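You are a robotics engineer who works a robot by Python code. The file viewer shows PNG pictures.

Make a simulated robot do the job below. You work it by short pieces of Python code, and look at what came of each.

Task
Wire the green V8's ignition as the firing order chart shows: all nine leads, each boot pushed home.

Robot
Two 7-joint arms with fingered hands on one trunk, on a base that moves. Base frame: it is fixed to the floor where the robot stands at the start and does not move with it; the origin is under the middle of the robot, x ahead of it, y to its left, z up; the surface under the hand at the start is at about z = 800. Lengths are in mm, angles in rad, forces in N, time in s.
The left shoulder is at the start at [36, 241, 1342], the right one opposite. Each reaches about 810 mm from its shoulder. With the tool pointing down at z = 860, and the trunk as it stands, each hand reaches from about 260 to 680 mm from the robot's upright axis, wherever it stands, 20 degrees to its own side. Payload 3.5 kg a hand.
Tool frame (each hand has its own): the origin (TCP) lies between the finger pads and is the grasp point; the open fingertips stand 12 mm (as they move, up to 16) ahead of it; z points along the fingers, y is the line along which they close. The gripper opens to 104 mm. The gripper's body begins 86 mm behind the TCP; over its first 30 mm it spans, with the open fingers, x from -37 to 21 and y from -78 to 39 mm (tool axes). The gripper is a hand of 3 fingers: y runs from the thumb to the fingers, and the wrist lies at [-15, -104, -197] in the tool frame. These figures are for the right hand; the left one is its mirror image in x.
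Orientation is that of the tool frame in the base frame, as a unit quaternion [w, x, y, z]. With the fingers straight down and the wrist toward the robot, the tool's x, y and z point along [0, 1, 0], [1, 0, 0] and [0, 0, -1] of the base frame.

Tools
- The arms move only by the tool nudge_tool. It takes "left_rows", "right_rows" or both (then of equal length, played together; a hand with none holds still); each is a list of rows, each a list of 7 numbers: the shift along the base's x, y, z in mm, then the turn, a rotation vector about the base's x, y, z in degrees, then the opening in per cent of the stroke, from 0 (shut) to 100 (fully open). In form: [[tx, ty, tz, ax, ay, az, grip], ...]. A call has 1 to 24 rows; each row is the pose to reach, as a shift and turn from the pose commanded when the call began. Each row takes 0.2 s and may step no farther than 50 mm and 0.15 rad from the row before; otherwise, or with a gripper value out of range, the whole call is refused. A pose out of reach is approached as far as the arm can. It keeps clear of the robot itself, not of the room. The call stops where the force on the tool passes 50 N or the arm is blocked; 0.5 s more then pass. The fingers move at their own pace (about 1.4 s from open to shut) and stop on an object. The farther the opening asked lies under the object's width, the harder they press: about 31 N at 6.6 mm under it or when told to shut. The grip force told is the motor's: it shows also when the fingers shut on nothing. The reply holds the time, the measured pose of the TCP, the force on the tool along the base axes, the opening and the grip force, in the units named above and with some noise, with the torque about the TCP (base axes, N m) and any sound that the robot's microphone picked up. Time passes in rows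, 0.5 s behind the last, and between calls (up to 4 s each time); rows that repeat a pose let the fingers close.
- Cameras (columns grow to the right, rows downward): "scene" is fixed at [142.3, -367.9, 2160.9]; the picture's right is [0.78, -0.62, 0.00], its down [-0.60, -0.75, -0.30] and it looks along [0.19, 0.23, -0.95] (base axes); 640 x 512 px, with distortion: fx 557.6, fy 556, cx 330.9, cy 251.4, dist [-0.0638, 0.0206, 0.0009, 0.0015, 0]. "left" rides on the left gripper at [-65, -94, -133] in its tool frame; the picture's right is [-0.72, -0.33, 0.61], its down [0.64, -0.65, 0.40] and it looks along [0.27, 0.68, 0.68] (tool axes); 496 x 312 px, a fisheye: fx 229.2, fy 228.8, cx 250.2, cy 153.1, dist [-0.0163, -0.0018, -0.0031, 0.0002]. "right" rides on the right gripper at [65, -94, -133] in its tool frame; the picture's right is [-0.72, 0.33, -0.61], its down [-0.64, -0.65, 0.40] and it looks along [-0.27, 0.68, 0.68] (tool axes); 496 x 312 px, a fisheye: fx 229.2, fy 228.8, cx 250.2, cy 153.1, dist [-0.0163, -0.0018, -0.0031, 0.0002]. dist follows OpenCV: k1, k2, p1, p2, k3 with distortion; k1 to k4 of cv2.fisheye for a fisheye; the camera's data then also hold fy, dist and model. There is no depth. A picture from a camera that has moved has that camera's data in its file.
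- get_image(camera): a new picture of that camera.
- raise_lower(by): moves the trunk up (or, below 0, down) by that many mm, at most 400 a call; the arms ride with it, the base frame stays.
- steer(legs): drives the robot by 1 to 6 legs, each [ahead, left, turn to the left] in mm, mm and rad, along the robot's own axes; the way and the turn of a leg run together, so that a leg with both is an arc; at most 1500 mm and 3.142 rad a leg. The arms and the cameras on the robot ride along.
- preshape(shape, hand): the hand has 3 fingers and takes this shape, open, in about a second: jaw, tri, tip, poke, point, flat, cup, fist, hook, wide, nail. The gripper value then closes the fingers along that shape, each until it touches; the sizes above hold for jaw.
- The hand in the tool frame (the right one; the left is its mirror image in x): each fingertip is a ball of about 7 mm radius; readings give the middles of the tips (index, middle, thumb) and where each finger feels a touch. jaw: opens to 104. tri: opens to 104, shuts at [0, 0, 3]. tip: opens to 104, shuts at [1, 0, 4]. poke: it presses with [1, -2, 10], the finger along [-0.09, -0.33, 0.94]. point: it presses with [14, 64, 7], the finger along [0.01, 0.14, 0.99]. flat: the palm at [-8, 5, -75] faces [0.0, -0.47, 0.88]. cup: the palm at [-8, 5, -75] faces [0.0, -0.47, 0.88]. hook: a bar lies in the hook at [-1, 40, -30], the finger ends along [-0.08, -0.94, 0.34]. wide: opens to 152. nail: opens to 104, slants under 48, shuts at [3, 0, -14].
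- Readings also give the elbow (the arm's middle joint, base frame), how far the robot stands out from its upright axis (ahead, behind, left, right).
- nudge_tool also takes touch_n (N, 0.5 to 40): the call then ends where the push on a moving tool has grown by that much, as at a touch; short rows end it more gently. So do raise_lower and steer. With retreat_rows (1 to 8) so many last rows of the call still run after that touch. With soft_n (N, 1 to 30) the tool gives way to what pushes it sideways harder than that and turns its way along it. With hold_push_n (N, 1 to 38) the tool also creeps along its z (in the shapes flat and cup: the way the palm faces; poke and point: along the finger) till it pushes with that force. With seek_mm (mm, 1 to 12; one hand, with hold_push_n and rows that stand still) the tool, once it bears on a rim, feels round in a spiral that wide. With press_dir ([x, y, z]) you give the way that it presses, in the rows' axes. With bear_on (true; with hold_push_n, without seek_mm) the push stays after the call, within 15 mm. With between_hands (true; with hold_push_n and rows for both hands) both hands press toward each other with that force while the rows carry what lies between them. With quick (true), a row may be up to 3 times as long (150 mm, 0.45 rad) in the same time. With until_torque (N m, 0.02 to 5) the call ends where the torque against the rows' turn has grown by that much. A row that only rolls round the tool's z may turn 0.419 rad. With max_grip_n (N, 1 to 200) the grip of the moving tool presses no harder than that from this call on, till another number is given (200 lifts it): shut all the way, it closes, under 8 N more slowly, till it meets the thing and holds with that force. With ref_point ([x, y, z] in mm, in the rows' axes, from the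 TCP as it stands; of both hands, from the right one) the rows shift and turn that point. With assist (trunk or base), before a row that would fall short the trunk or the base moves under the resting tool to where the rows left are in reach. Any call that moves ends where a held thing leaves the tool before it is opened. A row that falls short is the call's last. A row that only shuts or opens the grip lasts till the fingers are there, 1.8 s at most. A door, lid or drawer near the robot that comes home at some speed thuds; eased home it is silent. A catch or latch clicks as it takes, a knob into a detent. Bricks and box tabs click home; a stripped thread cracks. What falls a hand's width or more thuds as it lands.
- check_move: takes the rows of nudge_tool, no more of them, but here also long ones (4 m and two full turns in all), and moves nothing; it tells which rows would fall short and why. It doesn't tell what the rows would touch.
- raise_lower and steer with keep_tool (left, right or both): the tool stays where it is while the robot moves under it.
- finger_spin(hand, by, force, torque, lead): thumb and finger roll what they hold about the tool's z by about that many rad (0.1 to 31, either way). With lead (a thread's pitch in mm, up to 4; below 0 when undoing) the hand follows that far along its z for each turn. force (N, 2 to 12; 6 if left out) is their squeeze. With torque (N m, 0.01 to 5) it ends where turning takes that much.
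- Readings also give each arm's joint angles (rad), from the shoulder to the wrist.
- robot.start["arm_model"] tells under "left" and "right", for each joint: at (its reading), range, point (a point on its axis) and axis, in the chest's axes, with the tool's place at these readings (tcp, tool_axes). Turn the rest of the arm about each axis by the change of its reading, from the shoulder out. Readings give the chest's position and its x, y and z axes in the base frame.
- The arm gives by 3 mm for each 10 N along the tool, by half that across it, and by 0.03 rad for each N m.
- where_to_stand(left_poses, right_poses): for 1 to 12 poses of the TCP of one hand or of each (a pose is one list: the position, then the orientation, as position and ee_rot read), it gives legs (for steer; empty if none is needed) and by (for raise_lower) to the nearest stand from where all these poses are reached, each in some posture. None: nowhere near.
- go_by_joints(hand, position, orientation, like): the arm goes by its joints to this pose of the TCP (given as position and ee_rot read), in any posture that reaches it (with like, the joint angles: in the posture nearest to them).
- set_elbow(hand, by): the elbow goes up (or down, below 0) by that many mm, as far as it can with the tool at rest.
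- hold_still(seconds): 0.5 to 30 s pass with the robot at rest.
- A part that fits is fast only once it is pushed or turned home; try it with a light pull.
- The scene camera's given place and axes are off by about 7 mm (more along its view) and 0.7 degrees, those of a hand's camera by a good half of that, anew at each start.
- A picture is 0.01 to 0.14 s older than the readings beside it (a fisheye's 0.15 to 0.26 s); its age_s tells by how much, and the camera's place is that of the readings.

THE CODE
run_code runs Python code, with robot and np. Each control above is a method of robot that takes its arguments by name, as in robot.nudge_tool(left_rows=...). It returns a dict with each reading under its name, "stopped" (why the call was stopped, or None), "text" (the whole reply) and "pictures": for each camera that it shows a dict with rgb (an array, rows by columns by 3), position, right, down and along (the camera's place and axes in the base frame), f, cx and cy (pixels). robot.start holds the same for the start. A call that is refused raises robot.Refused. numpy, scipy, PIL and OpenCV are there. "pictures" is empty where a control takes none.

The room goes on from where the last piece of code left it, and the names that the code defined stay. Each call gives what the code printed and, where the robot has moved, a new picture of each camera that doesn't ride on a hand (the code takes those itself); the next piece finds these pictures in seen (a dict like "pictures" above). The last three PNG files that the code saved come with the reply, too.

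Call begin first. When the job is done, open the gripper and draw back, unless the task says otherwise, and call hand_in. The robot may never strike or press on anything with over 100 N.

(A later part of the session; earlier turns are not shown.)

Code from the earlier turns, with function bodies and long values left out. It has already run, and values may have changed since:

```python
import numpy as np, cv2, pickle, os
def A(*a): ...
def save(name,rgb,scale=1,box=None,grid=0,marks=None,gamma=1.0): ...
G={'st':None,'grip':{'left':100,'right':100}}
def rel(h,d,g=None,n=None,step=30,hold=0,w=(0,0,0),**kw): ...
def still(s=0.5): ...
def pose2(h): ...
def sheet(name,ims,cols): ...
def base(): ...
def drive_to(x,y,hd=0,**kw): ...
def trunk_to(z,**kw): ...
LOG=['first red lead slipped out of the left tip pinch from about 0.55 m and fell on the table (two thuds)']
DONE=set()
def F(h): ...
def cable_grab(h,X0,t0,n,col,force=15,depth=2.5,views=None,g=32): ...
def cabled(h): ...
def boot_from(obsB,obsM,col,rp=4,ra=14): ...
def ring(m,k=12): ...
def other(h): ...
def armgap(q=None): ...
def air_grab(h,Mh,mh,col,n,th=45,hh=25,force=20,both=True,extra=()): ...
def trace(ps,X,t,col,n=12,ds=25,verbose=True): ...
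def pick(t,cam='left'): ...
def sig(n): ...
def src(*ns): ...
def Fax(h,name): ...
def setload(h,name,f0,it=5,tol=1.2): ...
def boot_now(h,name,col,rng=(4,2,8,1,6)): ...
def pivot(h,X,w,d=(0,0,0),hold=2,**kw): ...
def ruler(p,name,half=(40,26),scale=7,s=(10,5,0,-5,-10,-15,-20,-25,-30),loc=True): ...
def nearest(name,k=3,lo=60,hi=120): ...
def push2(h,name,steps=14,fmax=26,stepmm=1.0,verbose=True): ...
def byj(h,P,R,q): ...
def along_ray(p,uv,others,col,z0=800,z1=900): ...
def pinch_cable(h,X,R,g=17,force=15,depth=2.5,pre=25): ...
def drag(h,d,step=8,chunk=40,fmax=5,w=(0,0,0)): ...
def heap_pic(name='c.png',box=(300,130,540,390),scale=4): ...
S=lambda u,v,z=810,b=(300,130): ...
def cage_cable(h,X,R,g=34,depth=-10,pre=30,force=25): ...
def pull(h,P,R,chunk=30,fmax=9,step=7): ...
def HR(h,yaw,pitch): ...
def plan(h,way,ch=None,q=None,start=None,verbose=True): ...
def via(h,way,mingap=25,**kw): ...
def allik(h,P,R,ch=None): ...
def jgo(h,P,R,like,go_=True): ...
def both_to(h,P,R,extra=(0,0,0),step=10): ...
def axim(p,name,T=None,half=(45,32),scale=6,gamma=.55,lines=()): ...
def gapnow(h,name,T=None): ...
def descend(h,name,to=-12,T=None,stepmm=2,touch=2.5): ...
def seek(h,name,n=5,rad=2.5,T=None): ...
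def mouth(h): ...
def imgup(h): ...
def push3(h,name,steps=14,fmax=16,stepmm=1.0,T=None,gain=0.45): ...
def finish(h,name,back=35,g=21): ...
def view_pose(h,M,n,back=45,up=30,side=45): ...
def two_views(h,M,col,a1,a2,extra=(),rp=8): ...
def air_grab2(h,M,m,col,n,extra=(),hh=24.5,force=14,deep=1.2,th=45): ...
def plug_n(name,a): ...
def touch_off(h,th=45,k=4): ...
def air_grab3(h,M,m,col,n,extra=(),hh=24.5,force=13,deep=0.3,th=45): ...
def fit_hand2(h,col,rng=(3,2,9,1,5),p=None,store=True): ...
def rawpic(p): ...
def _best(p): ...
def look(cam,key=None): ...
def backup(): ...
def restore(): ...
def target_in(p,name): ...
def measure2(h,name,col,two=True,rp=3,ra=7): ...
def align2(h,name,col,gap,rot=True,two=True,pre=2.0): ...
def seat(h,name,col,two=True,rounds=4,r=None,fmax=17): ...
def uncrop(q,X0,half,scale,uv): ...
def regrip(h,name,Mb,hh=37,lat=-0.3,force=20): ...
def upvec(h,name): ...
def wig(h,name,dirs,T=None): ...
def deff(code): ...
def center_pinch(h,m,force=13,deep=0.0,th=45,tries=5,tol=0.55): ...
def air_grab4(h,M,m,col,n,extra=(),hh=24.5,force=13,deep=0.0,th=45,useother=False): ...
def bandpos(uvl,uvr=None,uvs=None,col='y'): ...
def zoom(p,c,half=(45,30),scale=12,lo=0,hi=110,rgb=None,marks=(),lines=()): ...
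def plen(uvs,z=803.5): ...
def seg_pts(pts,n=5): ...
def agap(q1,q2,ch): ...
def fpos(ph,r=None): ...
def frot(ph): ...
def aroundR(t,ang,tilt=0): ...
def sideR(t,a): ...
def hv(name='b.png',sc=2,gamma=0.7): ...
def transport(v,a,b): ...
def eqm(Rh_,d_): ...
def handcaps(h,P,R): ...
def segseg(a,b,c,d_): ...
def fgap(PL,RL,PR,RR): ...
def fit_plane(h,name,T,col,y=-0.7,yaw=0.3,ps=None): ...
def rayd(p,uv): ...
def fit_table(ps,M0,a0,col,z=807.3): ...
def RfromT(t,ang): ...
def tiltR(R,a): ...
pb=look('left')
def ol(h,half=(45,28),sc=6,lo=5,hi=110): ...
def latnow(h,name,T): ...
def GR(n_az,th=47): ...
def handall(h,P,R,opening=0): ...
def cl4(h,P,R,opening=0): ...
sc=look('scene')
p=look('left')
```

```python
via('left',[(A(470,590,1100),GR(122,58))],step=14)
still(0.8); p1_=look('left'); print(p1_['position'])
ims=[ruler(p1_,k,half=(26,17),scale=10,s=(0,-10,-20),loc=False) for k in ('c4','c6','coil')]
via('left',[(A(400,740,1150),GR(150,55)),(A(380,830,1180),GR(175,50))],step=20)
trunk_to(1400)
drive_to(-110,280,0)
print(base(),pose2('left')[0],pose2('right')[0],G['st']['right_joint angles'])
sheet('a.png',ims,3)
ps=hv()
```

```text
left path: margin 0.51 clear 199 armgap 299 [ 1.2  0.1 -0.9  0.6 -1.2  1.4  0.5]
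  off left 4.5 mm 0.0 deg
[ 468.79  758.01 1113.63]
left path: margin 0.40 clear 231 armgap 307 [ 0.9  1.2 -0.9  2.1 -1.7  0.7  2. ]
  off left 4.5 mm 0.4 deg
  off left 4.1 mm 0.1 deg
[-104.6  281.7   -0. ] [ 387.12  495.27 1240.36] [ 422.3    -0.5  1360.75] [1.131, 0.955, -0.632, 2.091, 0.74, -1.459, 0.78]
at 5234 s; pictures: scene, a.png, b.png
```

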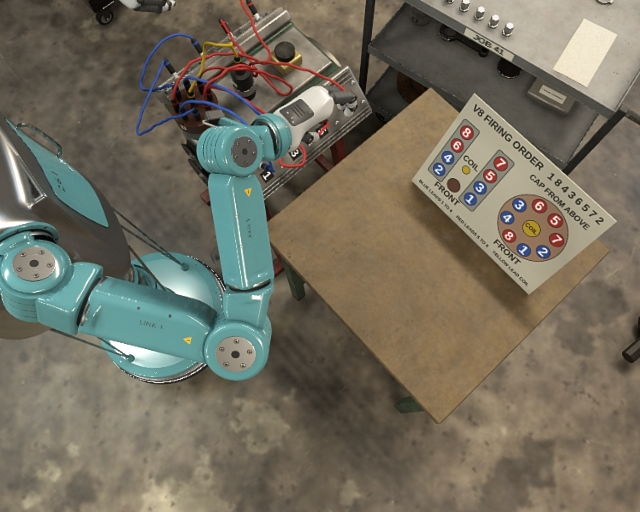

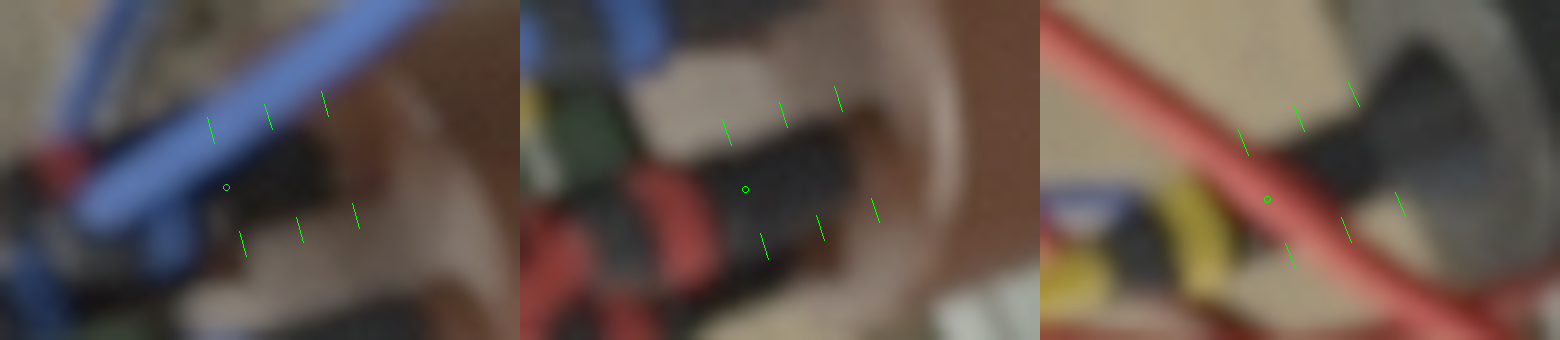

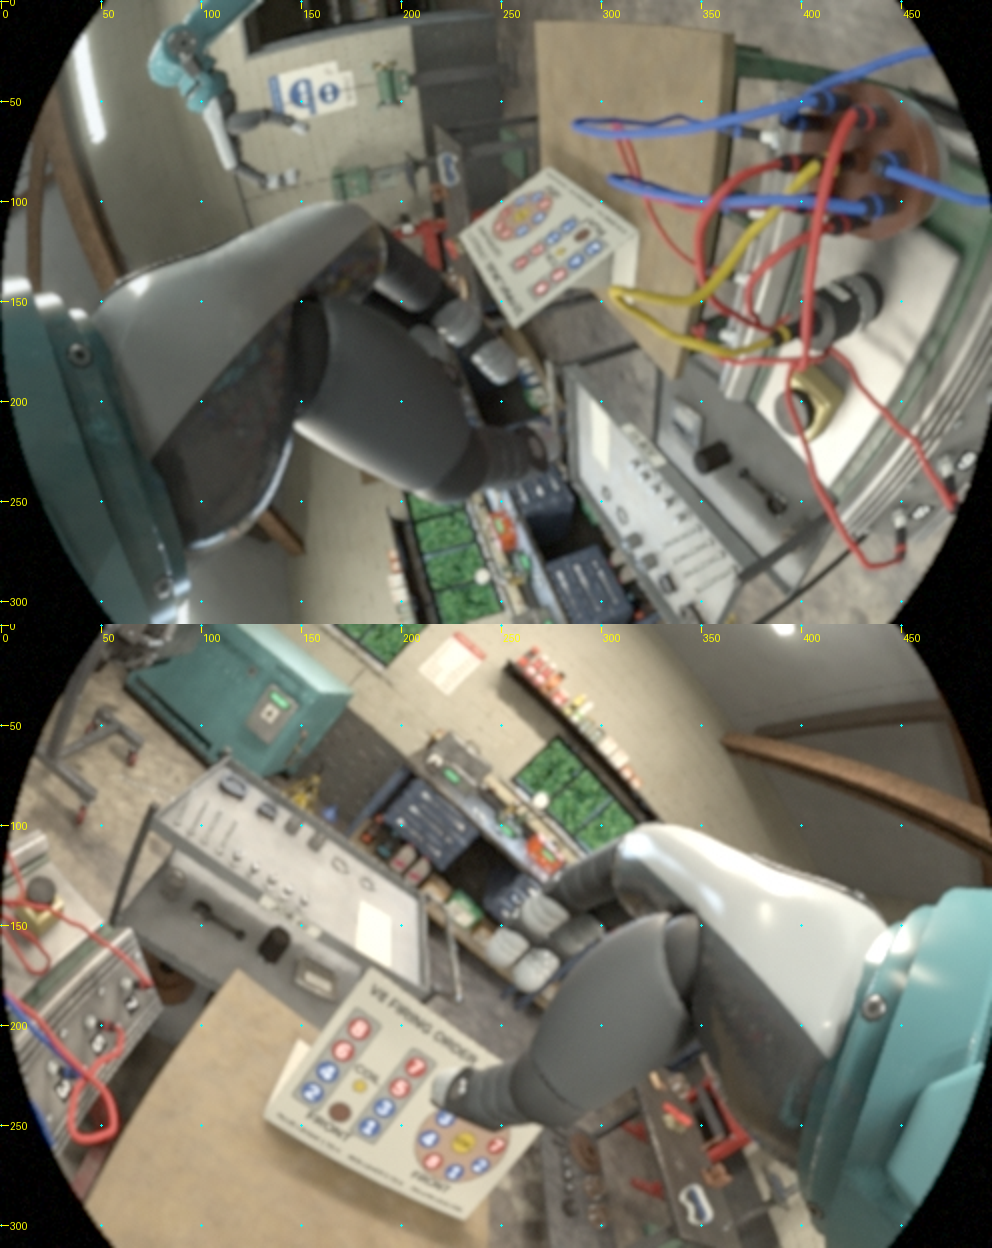

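```python
via('right',[(A(420,-10,1100),HR('right',0,30)),(A(430,20,930),HR('right',5,40))],step=22)
still(0.8); pa=look('right'); print(pa['position'],G['st']['right_joint angles'])
via('right',[(A(560,10,930),HR('right',5,45))],step=18)
still(0.8); pb=look('right'); print(pb['position'],G['st']['right_joint angles'])
sheet('a.png',[ruler(q,k,half=(26,20),scale=8,s=(0,-10,-20),loc=False) for q,k in ((pa,'p1'),(pa,'p3'),(pb,'p3'),(pb,'p5'),(pb,'p7'),(pa,'p5'))],3)
sheet('b.png',[np.array(save(None,q['rgb'],2,gamma=.75)) for q in (pa,pb)],1)
```

```text
right path: margin 0.35 clear 158 armgap 363 [ 0.1  0.4 -0.3  1.3 -1.6 -0.1  2. ]
[264.64  72.57 968.44] [0.063, 0.161, -0.038, 1.306, -1.361, 0.093, 1.508]
right path fails in leg 0 [560.  10. 930.] [ 0.81  0.06  0.78  0.1  -1.11  0.63  0.36]
Traceback (most recent call last):
  File "code745", line 3, in <module>
    via('right',[(A(560,10,930),HR('right',5,45))],step=18)
    ~~~^^^^^^^^^^^^^^^^^^^^^^^^^^^^^^^^^^^^^^^^^^^^^^^^^^^^
Halt: no path
at 5243 s; pictures: scene
```

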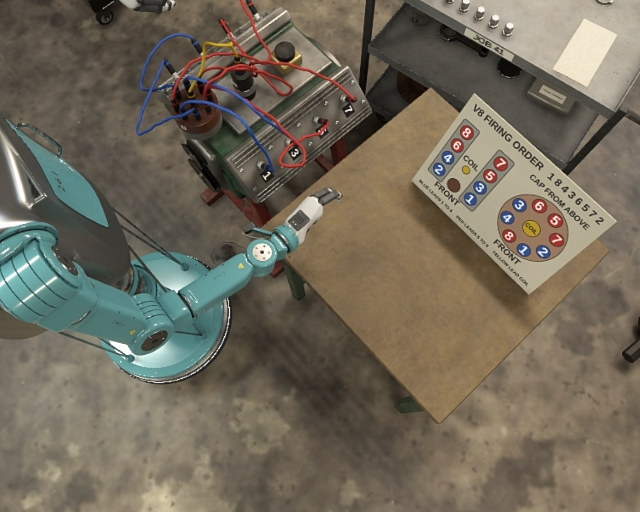

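```python
via('left',[(A(400,640,1250),GR(185,50))],step=20)
trunk_to(1290,keep_tool='both')
via('right',[(A(560,30,905),HR('right',0,50))],step=18)
still(0.8); pb=look('right'); print(pb['position'],G['st']['right_joint angles'])
sheet('a.png',[ruler(q,k,half=(26,20),scale=8,s=(0,-10,-20),loc=False) for q,k in ((pa,'p1'),(pa,'p3'),(pb,'p3'),(pb,'p5'),(pb,'p7'),(pa,'p5'))],3)
sheet('b.png',[np.array(save(None,q['rgb'],2,gamma=.75)) for q in (pa,pb)],1)
```

```text
left path: margin 0.47 clear 298 armgap 377 [ 0.5  1.3 -0.3  1.9 -1.4  0.8  1.6]
right path: margin 0.70 clear 95 armgap 377 [ 0.5  0.3 -0.5  1.1 -1.7 -0.3  2.1]
[391.68  95.19 918.15] [0.461, 0.276, -0.394, 1.101, -1.681, -0.244, 2.103]
at 5251 s; pictures: scene, a.png, b.png
```

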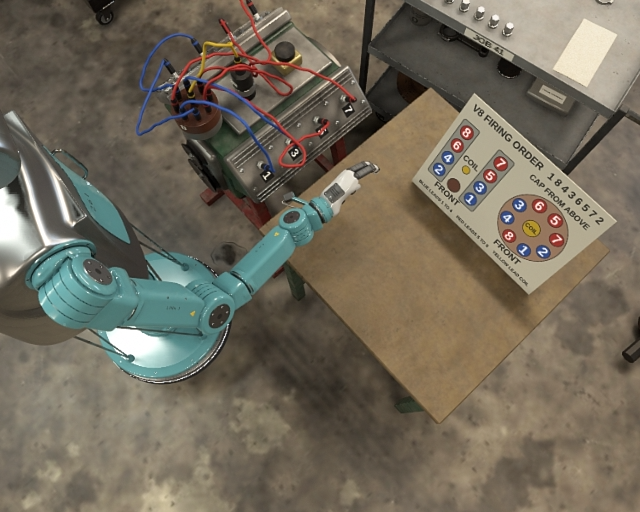

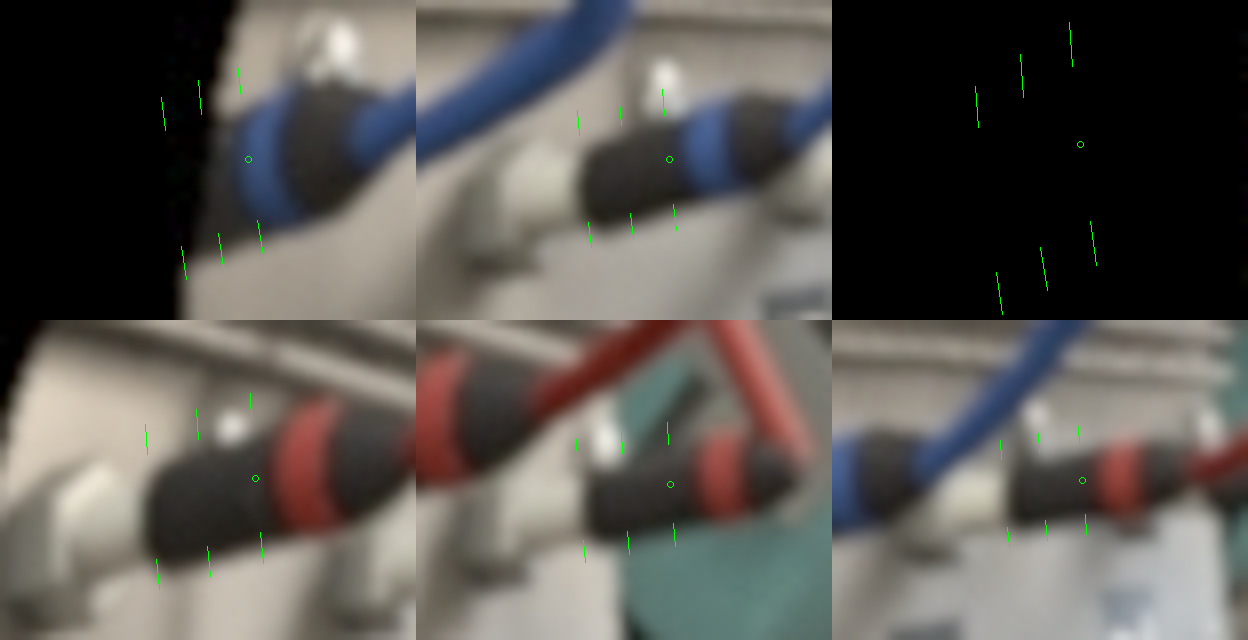

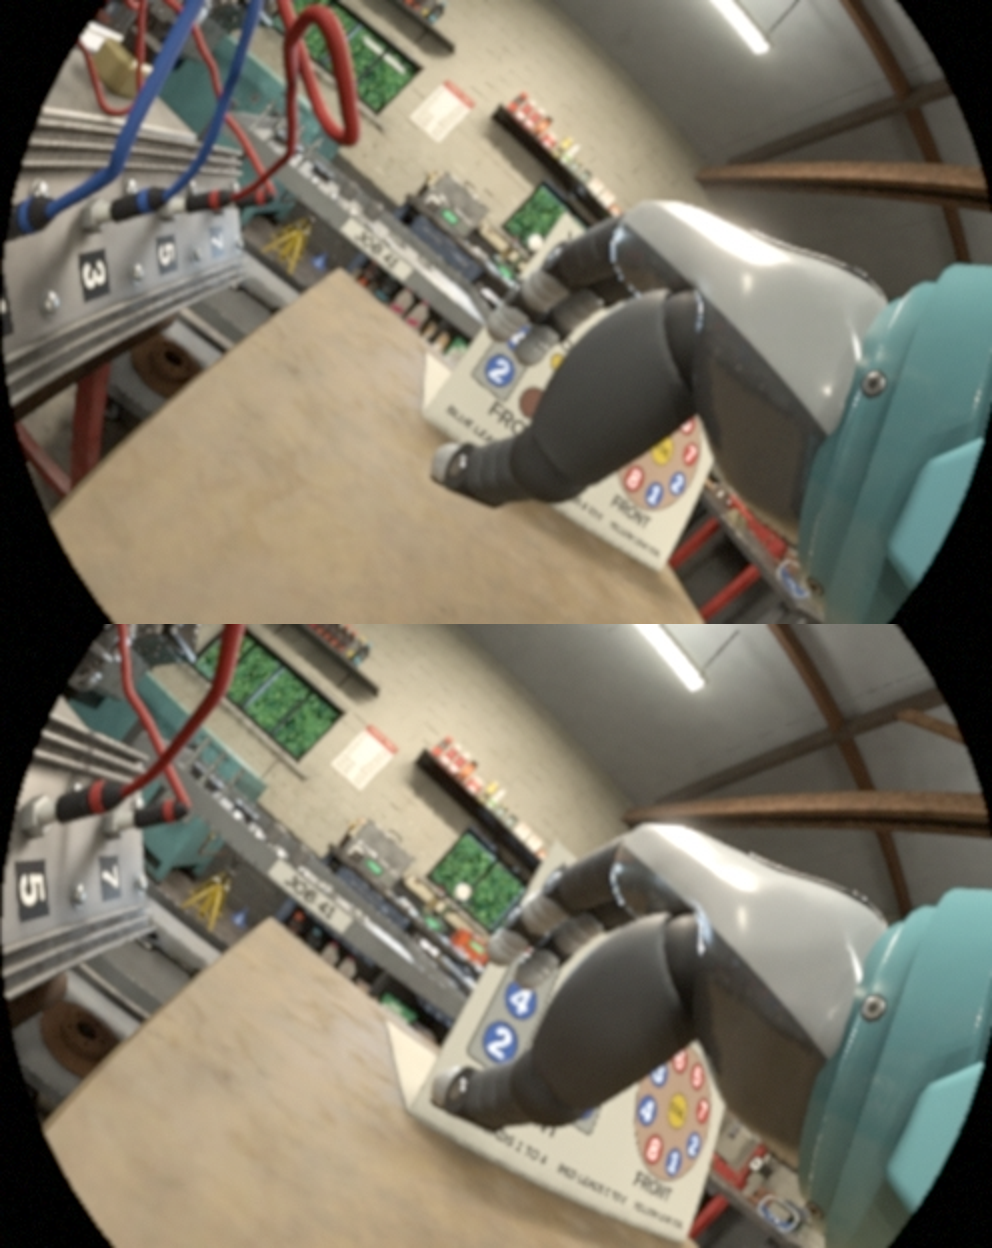

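```python
via('right',[(A(430,50,930),HR('right',25,45))],step=18)
still(0.8); pc=look('right'); print(pc['position'])
via('right',[(A(430,40,1170),HR('right',45,45)),(A(500,280,1170),HR('right',70,35))],step=18)
still(0.8); pd=look('right'); print(pd['position'],G['st']['right_joint angles'],F('right'))
sheet('a.png',[ruler(q,k,half=(26,20),scale=8,s=(0,-10,-20),loc=False) for q,k in ((pc,'p1'),(pd,'c5'),(pd,'c7'),(pd,'c2'),(pd,'c1'),(p1_,'c5'))],3)
save('b.png',pd['rgb'],2,gamma=.75)
```

```text
right path: margin 0.79 clear 110 armgap 377 [ 0.2  0.7 -0.5  1.7 -1.   0.   1.7]
[255.41  37.14 959.65]
right path: margin 0.63 clear 185 armgap 334 [ 1.6  0.5 -1.6  1.2 -0.6  0.6  2. ]
[ 385.99  152.13 1222.75] [1.363, 0.44, -1.114, 1.203, -1.108, 0.756, 2.286] [ 0.04  0.19 -0.18]
at 5265 s; pictures: scene, a.png, b.png
```

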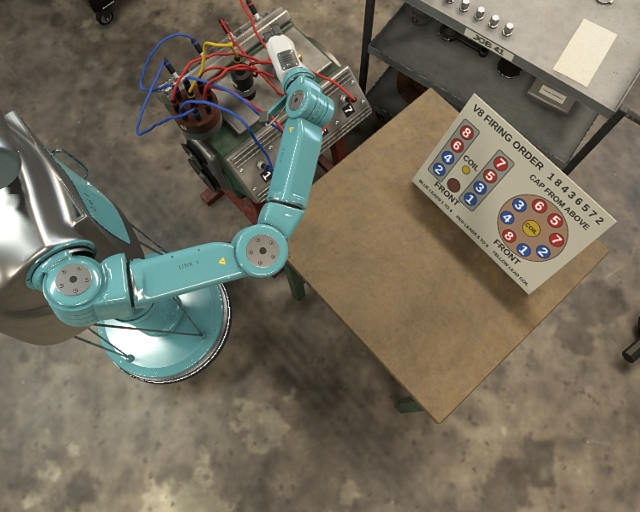

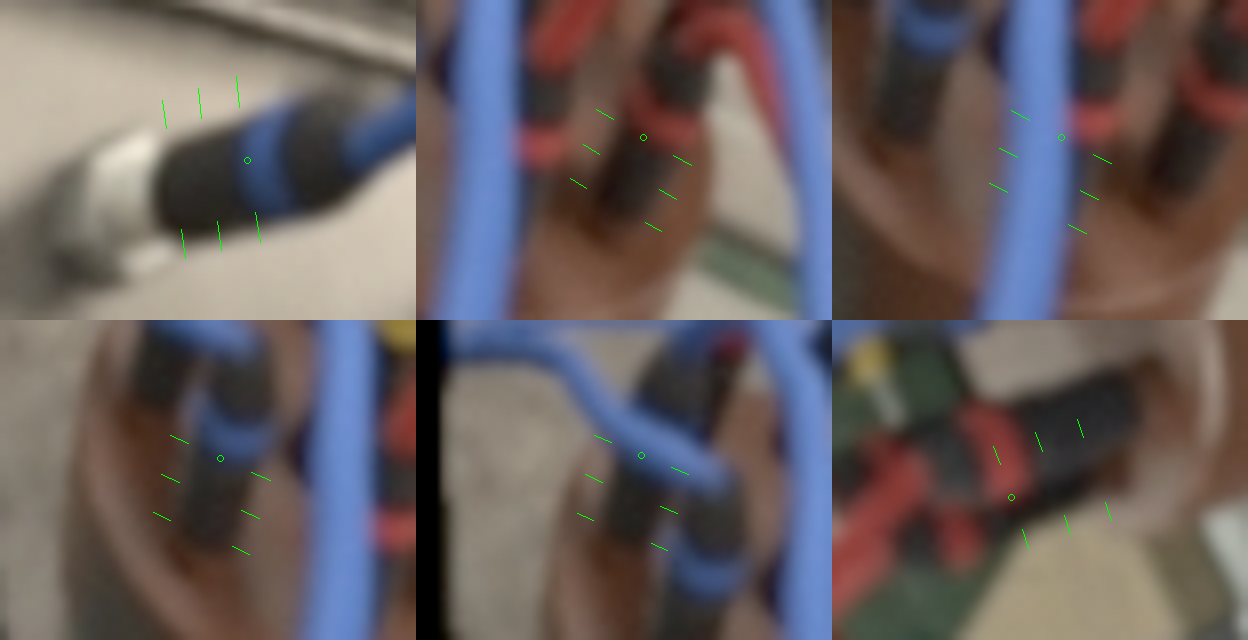

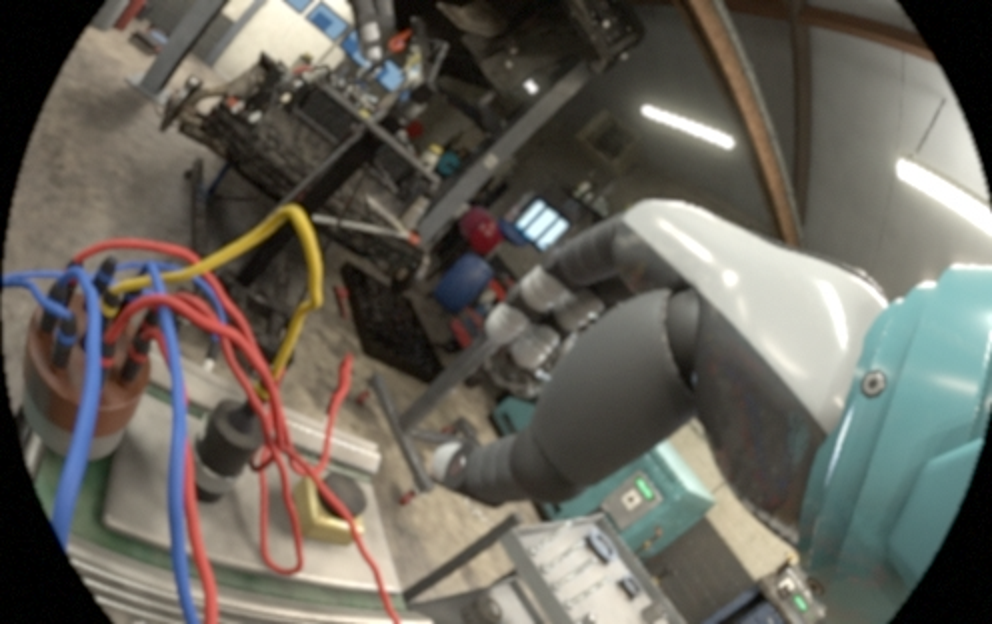

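```python
via('right',[(A(470,120,1250),HR('right',30,35))],step=20)
trunk_to(1350)
drive_to(-260,280,0)
rel('left',(0,0,0),g=100,hold=6,max_grip_n=200); rel('right',(0,0,0),g=100,hold=6,max_grip_n=200)
via('right',[(A(250,-40,1280),HR('right',0,30))],step=22)
still(3.0)
print(base(),pose2('left')[0],pose2('right')[0],F('left'),F('right'),G['st']['left_grip_width'],G['st']['right_grip_width'])
sc=look('scene'); s0=robot.start['pictures']['scene']
sheet('a.png',[np.array(save(None,q['rgb'],2,box=(100,0,640,330),gamma=.85)) for q in (s0,sc)],1)
save('b.png',sc['rgb'],4,box=(110,0,385,220),gamma=.8)
print(sorted(DONE),len(DONE)); print(*LOG,sep='\n')
```

```text
right path: margin 0.10 clear 336 armgap 360 [ 2.5  0.8 -2.5  1.9  0.3 -0.3  1.8]
right path: margin 0.29 clear 500 armgap 377 [ 1.8  1.4 -1.6  2.2  0.7 -1.   1.1]
  off right 5.1 mm 0.5 deg
[-266.4   278.8    -0.01] [ 245.12  634.01 1311.34] [ 247.44  -40.1  1279.71] [-0.13 -0.08  0.01] [-0.03  0.05  0.06] 96.9 95.1
['c0', 'c1', 'c2', 'c3', 'c4', 'c5', 'c6', 'c7', 'c8', 'coil', 'p1', 'p2', 'p3', 'p4', 'p5', 'p6', 'p7', 'p8'] 18
first red lead slipped out of the left tip pinch from about 0.55 m and fell on the table (two thuds)
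second boot of first red lead popped from the right pinch over the cap and lay on it (other end stayed in hand)
free end of lead 6 pulled out of both hands while turning it and fell about 0.2 m onto the engine
red lead slipped out of the left pinch while being drawn from the heap (stayed on the table); whole heap slid ~16 cm and back
while red lead 5 was pulled from the heap, ends of blue leads were lifted and dropped back on the table (3 thuds)
free boot of lead 5 slipped from right pinch and dropped ~0.15 m beside the right head
second yellow boot popped inward from the right pinch and came to rest on the fingers (no fall)
free boot of blue lead 3 sprang out of the right pinch above plug 3
plug-end boot of blue lead 4 came off plug 4 during a re-grip and sprang back onto the left valve cover
while trying to fold blue 4 arch aside, left thumb pulled its cable with ~9 N for a moment (recheck c4, p4)
drawing blue 1 from the heap slid red 8 ~9 cm along the table
right hand brushed the left hand camera (~2 N) while backing from plug 1
red 8 plug boot popped sideways out of the left pinch just above plug 8 (stayed hanging from the right hand)
at 5294 s; pictures: scene, a.png, b.png
```

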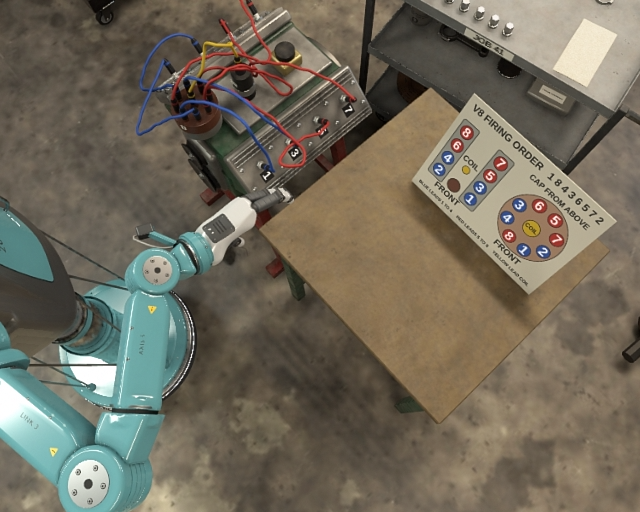

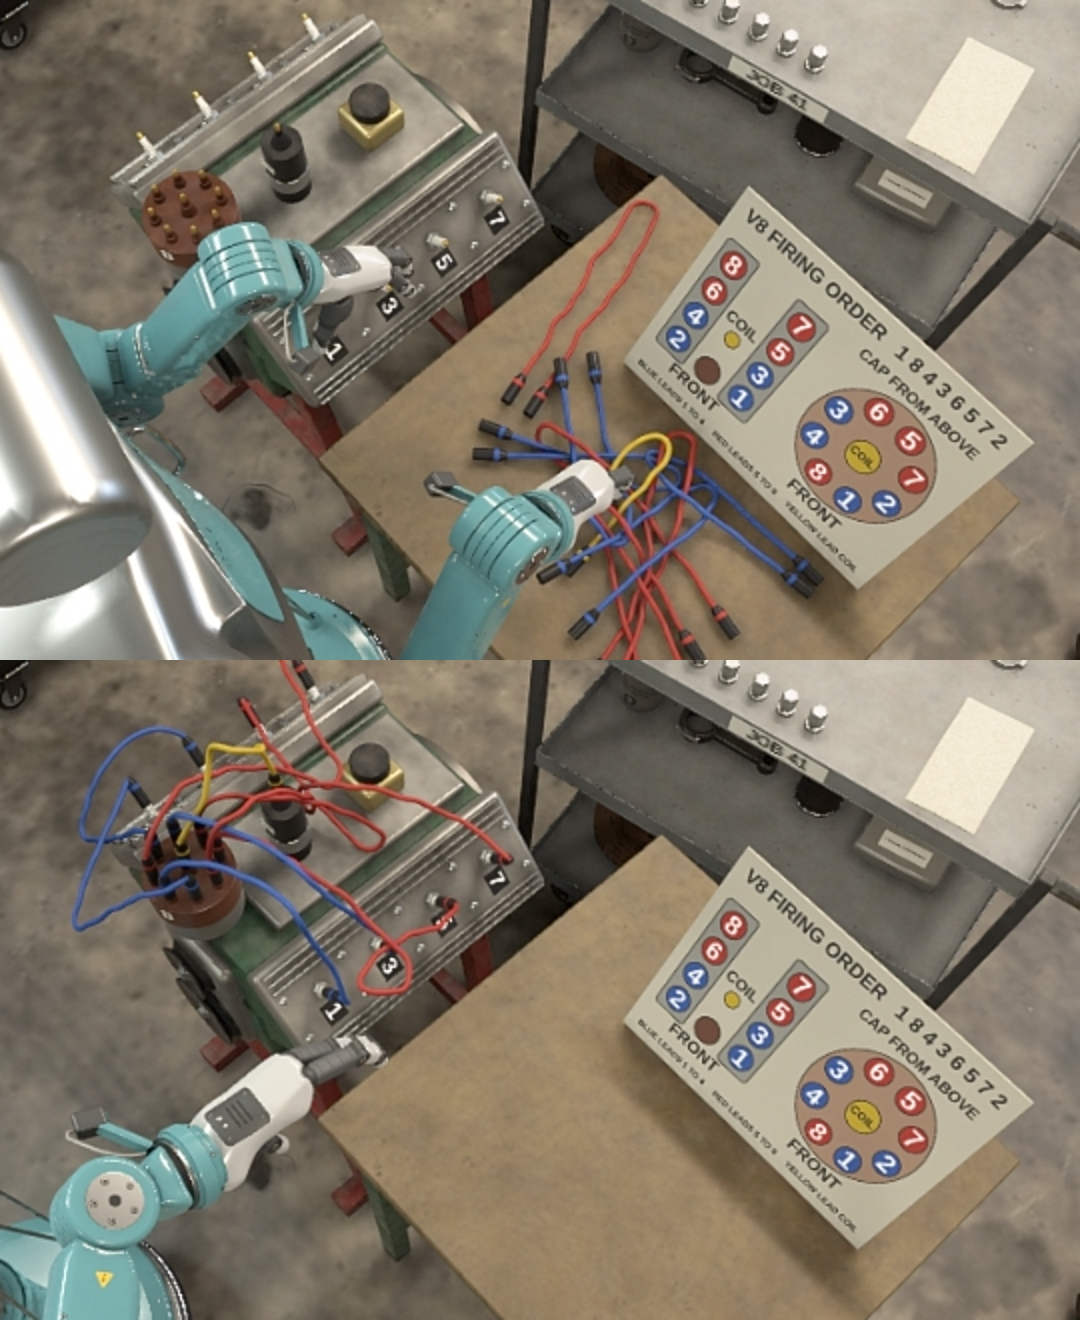

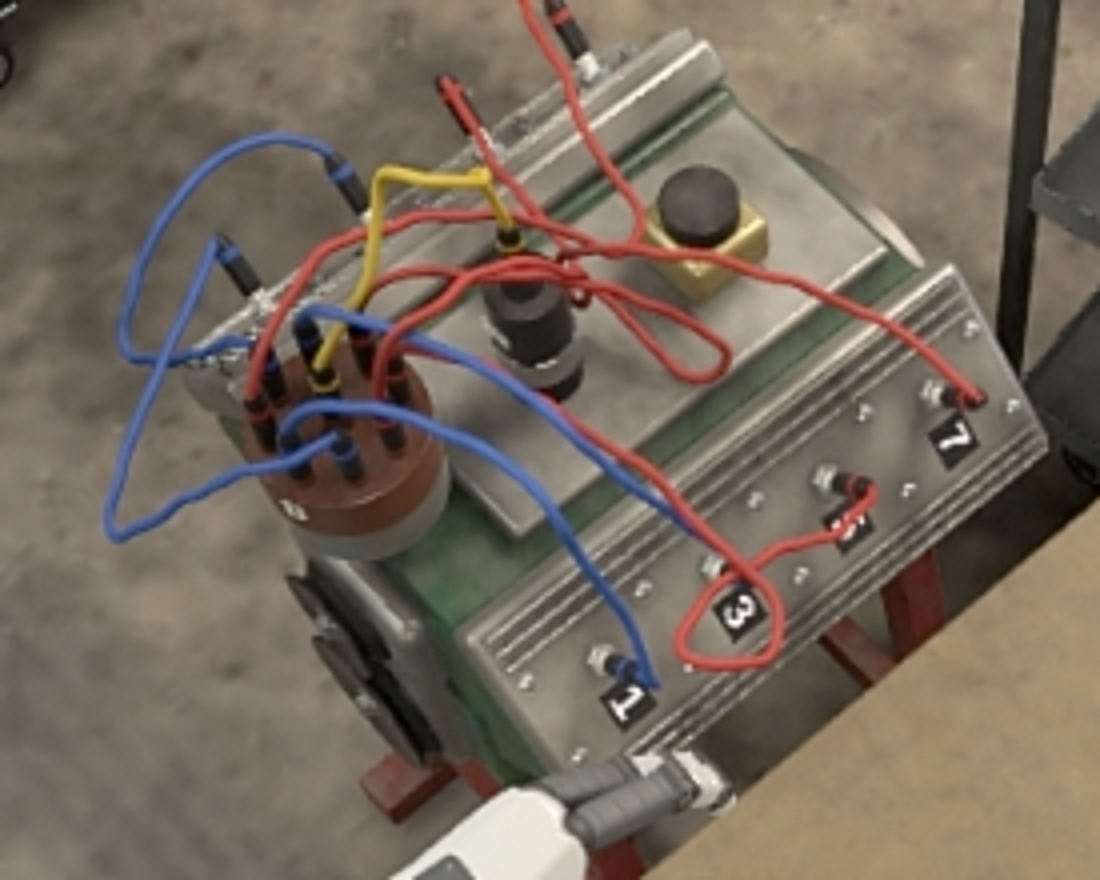

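Request:
hand_in()

```text
Handed in.
```

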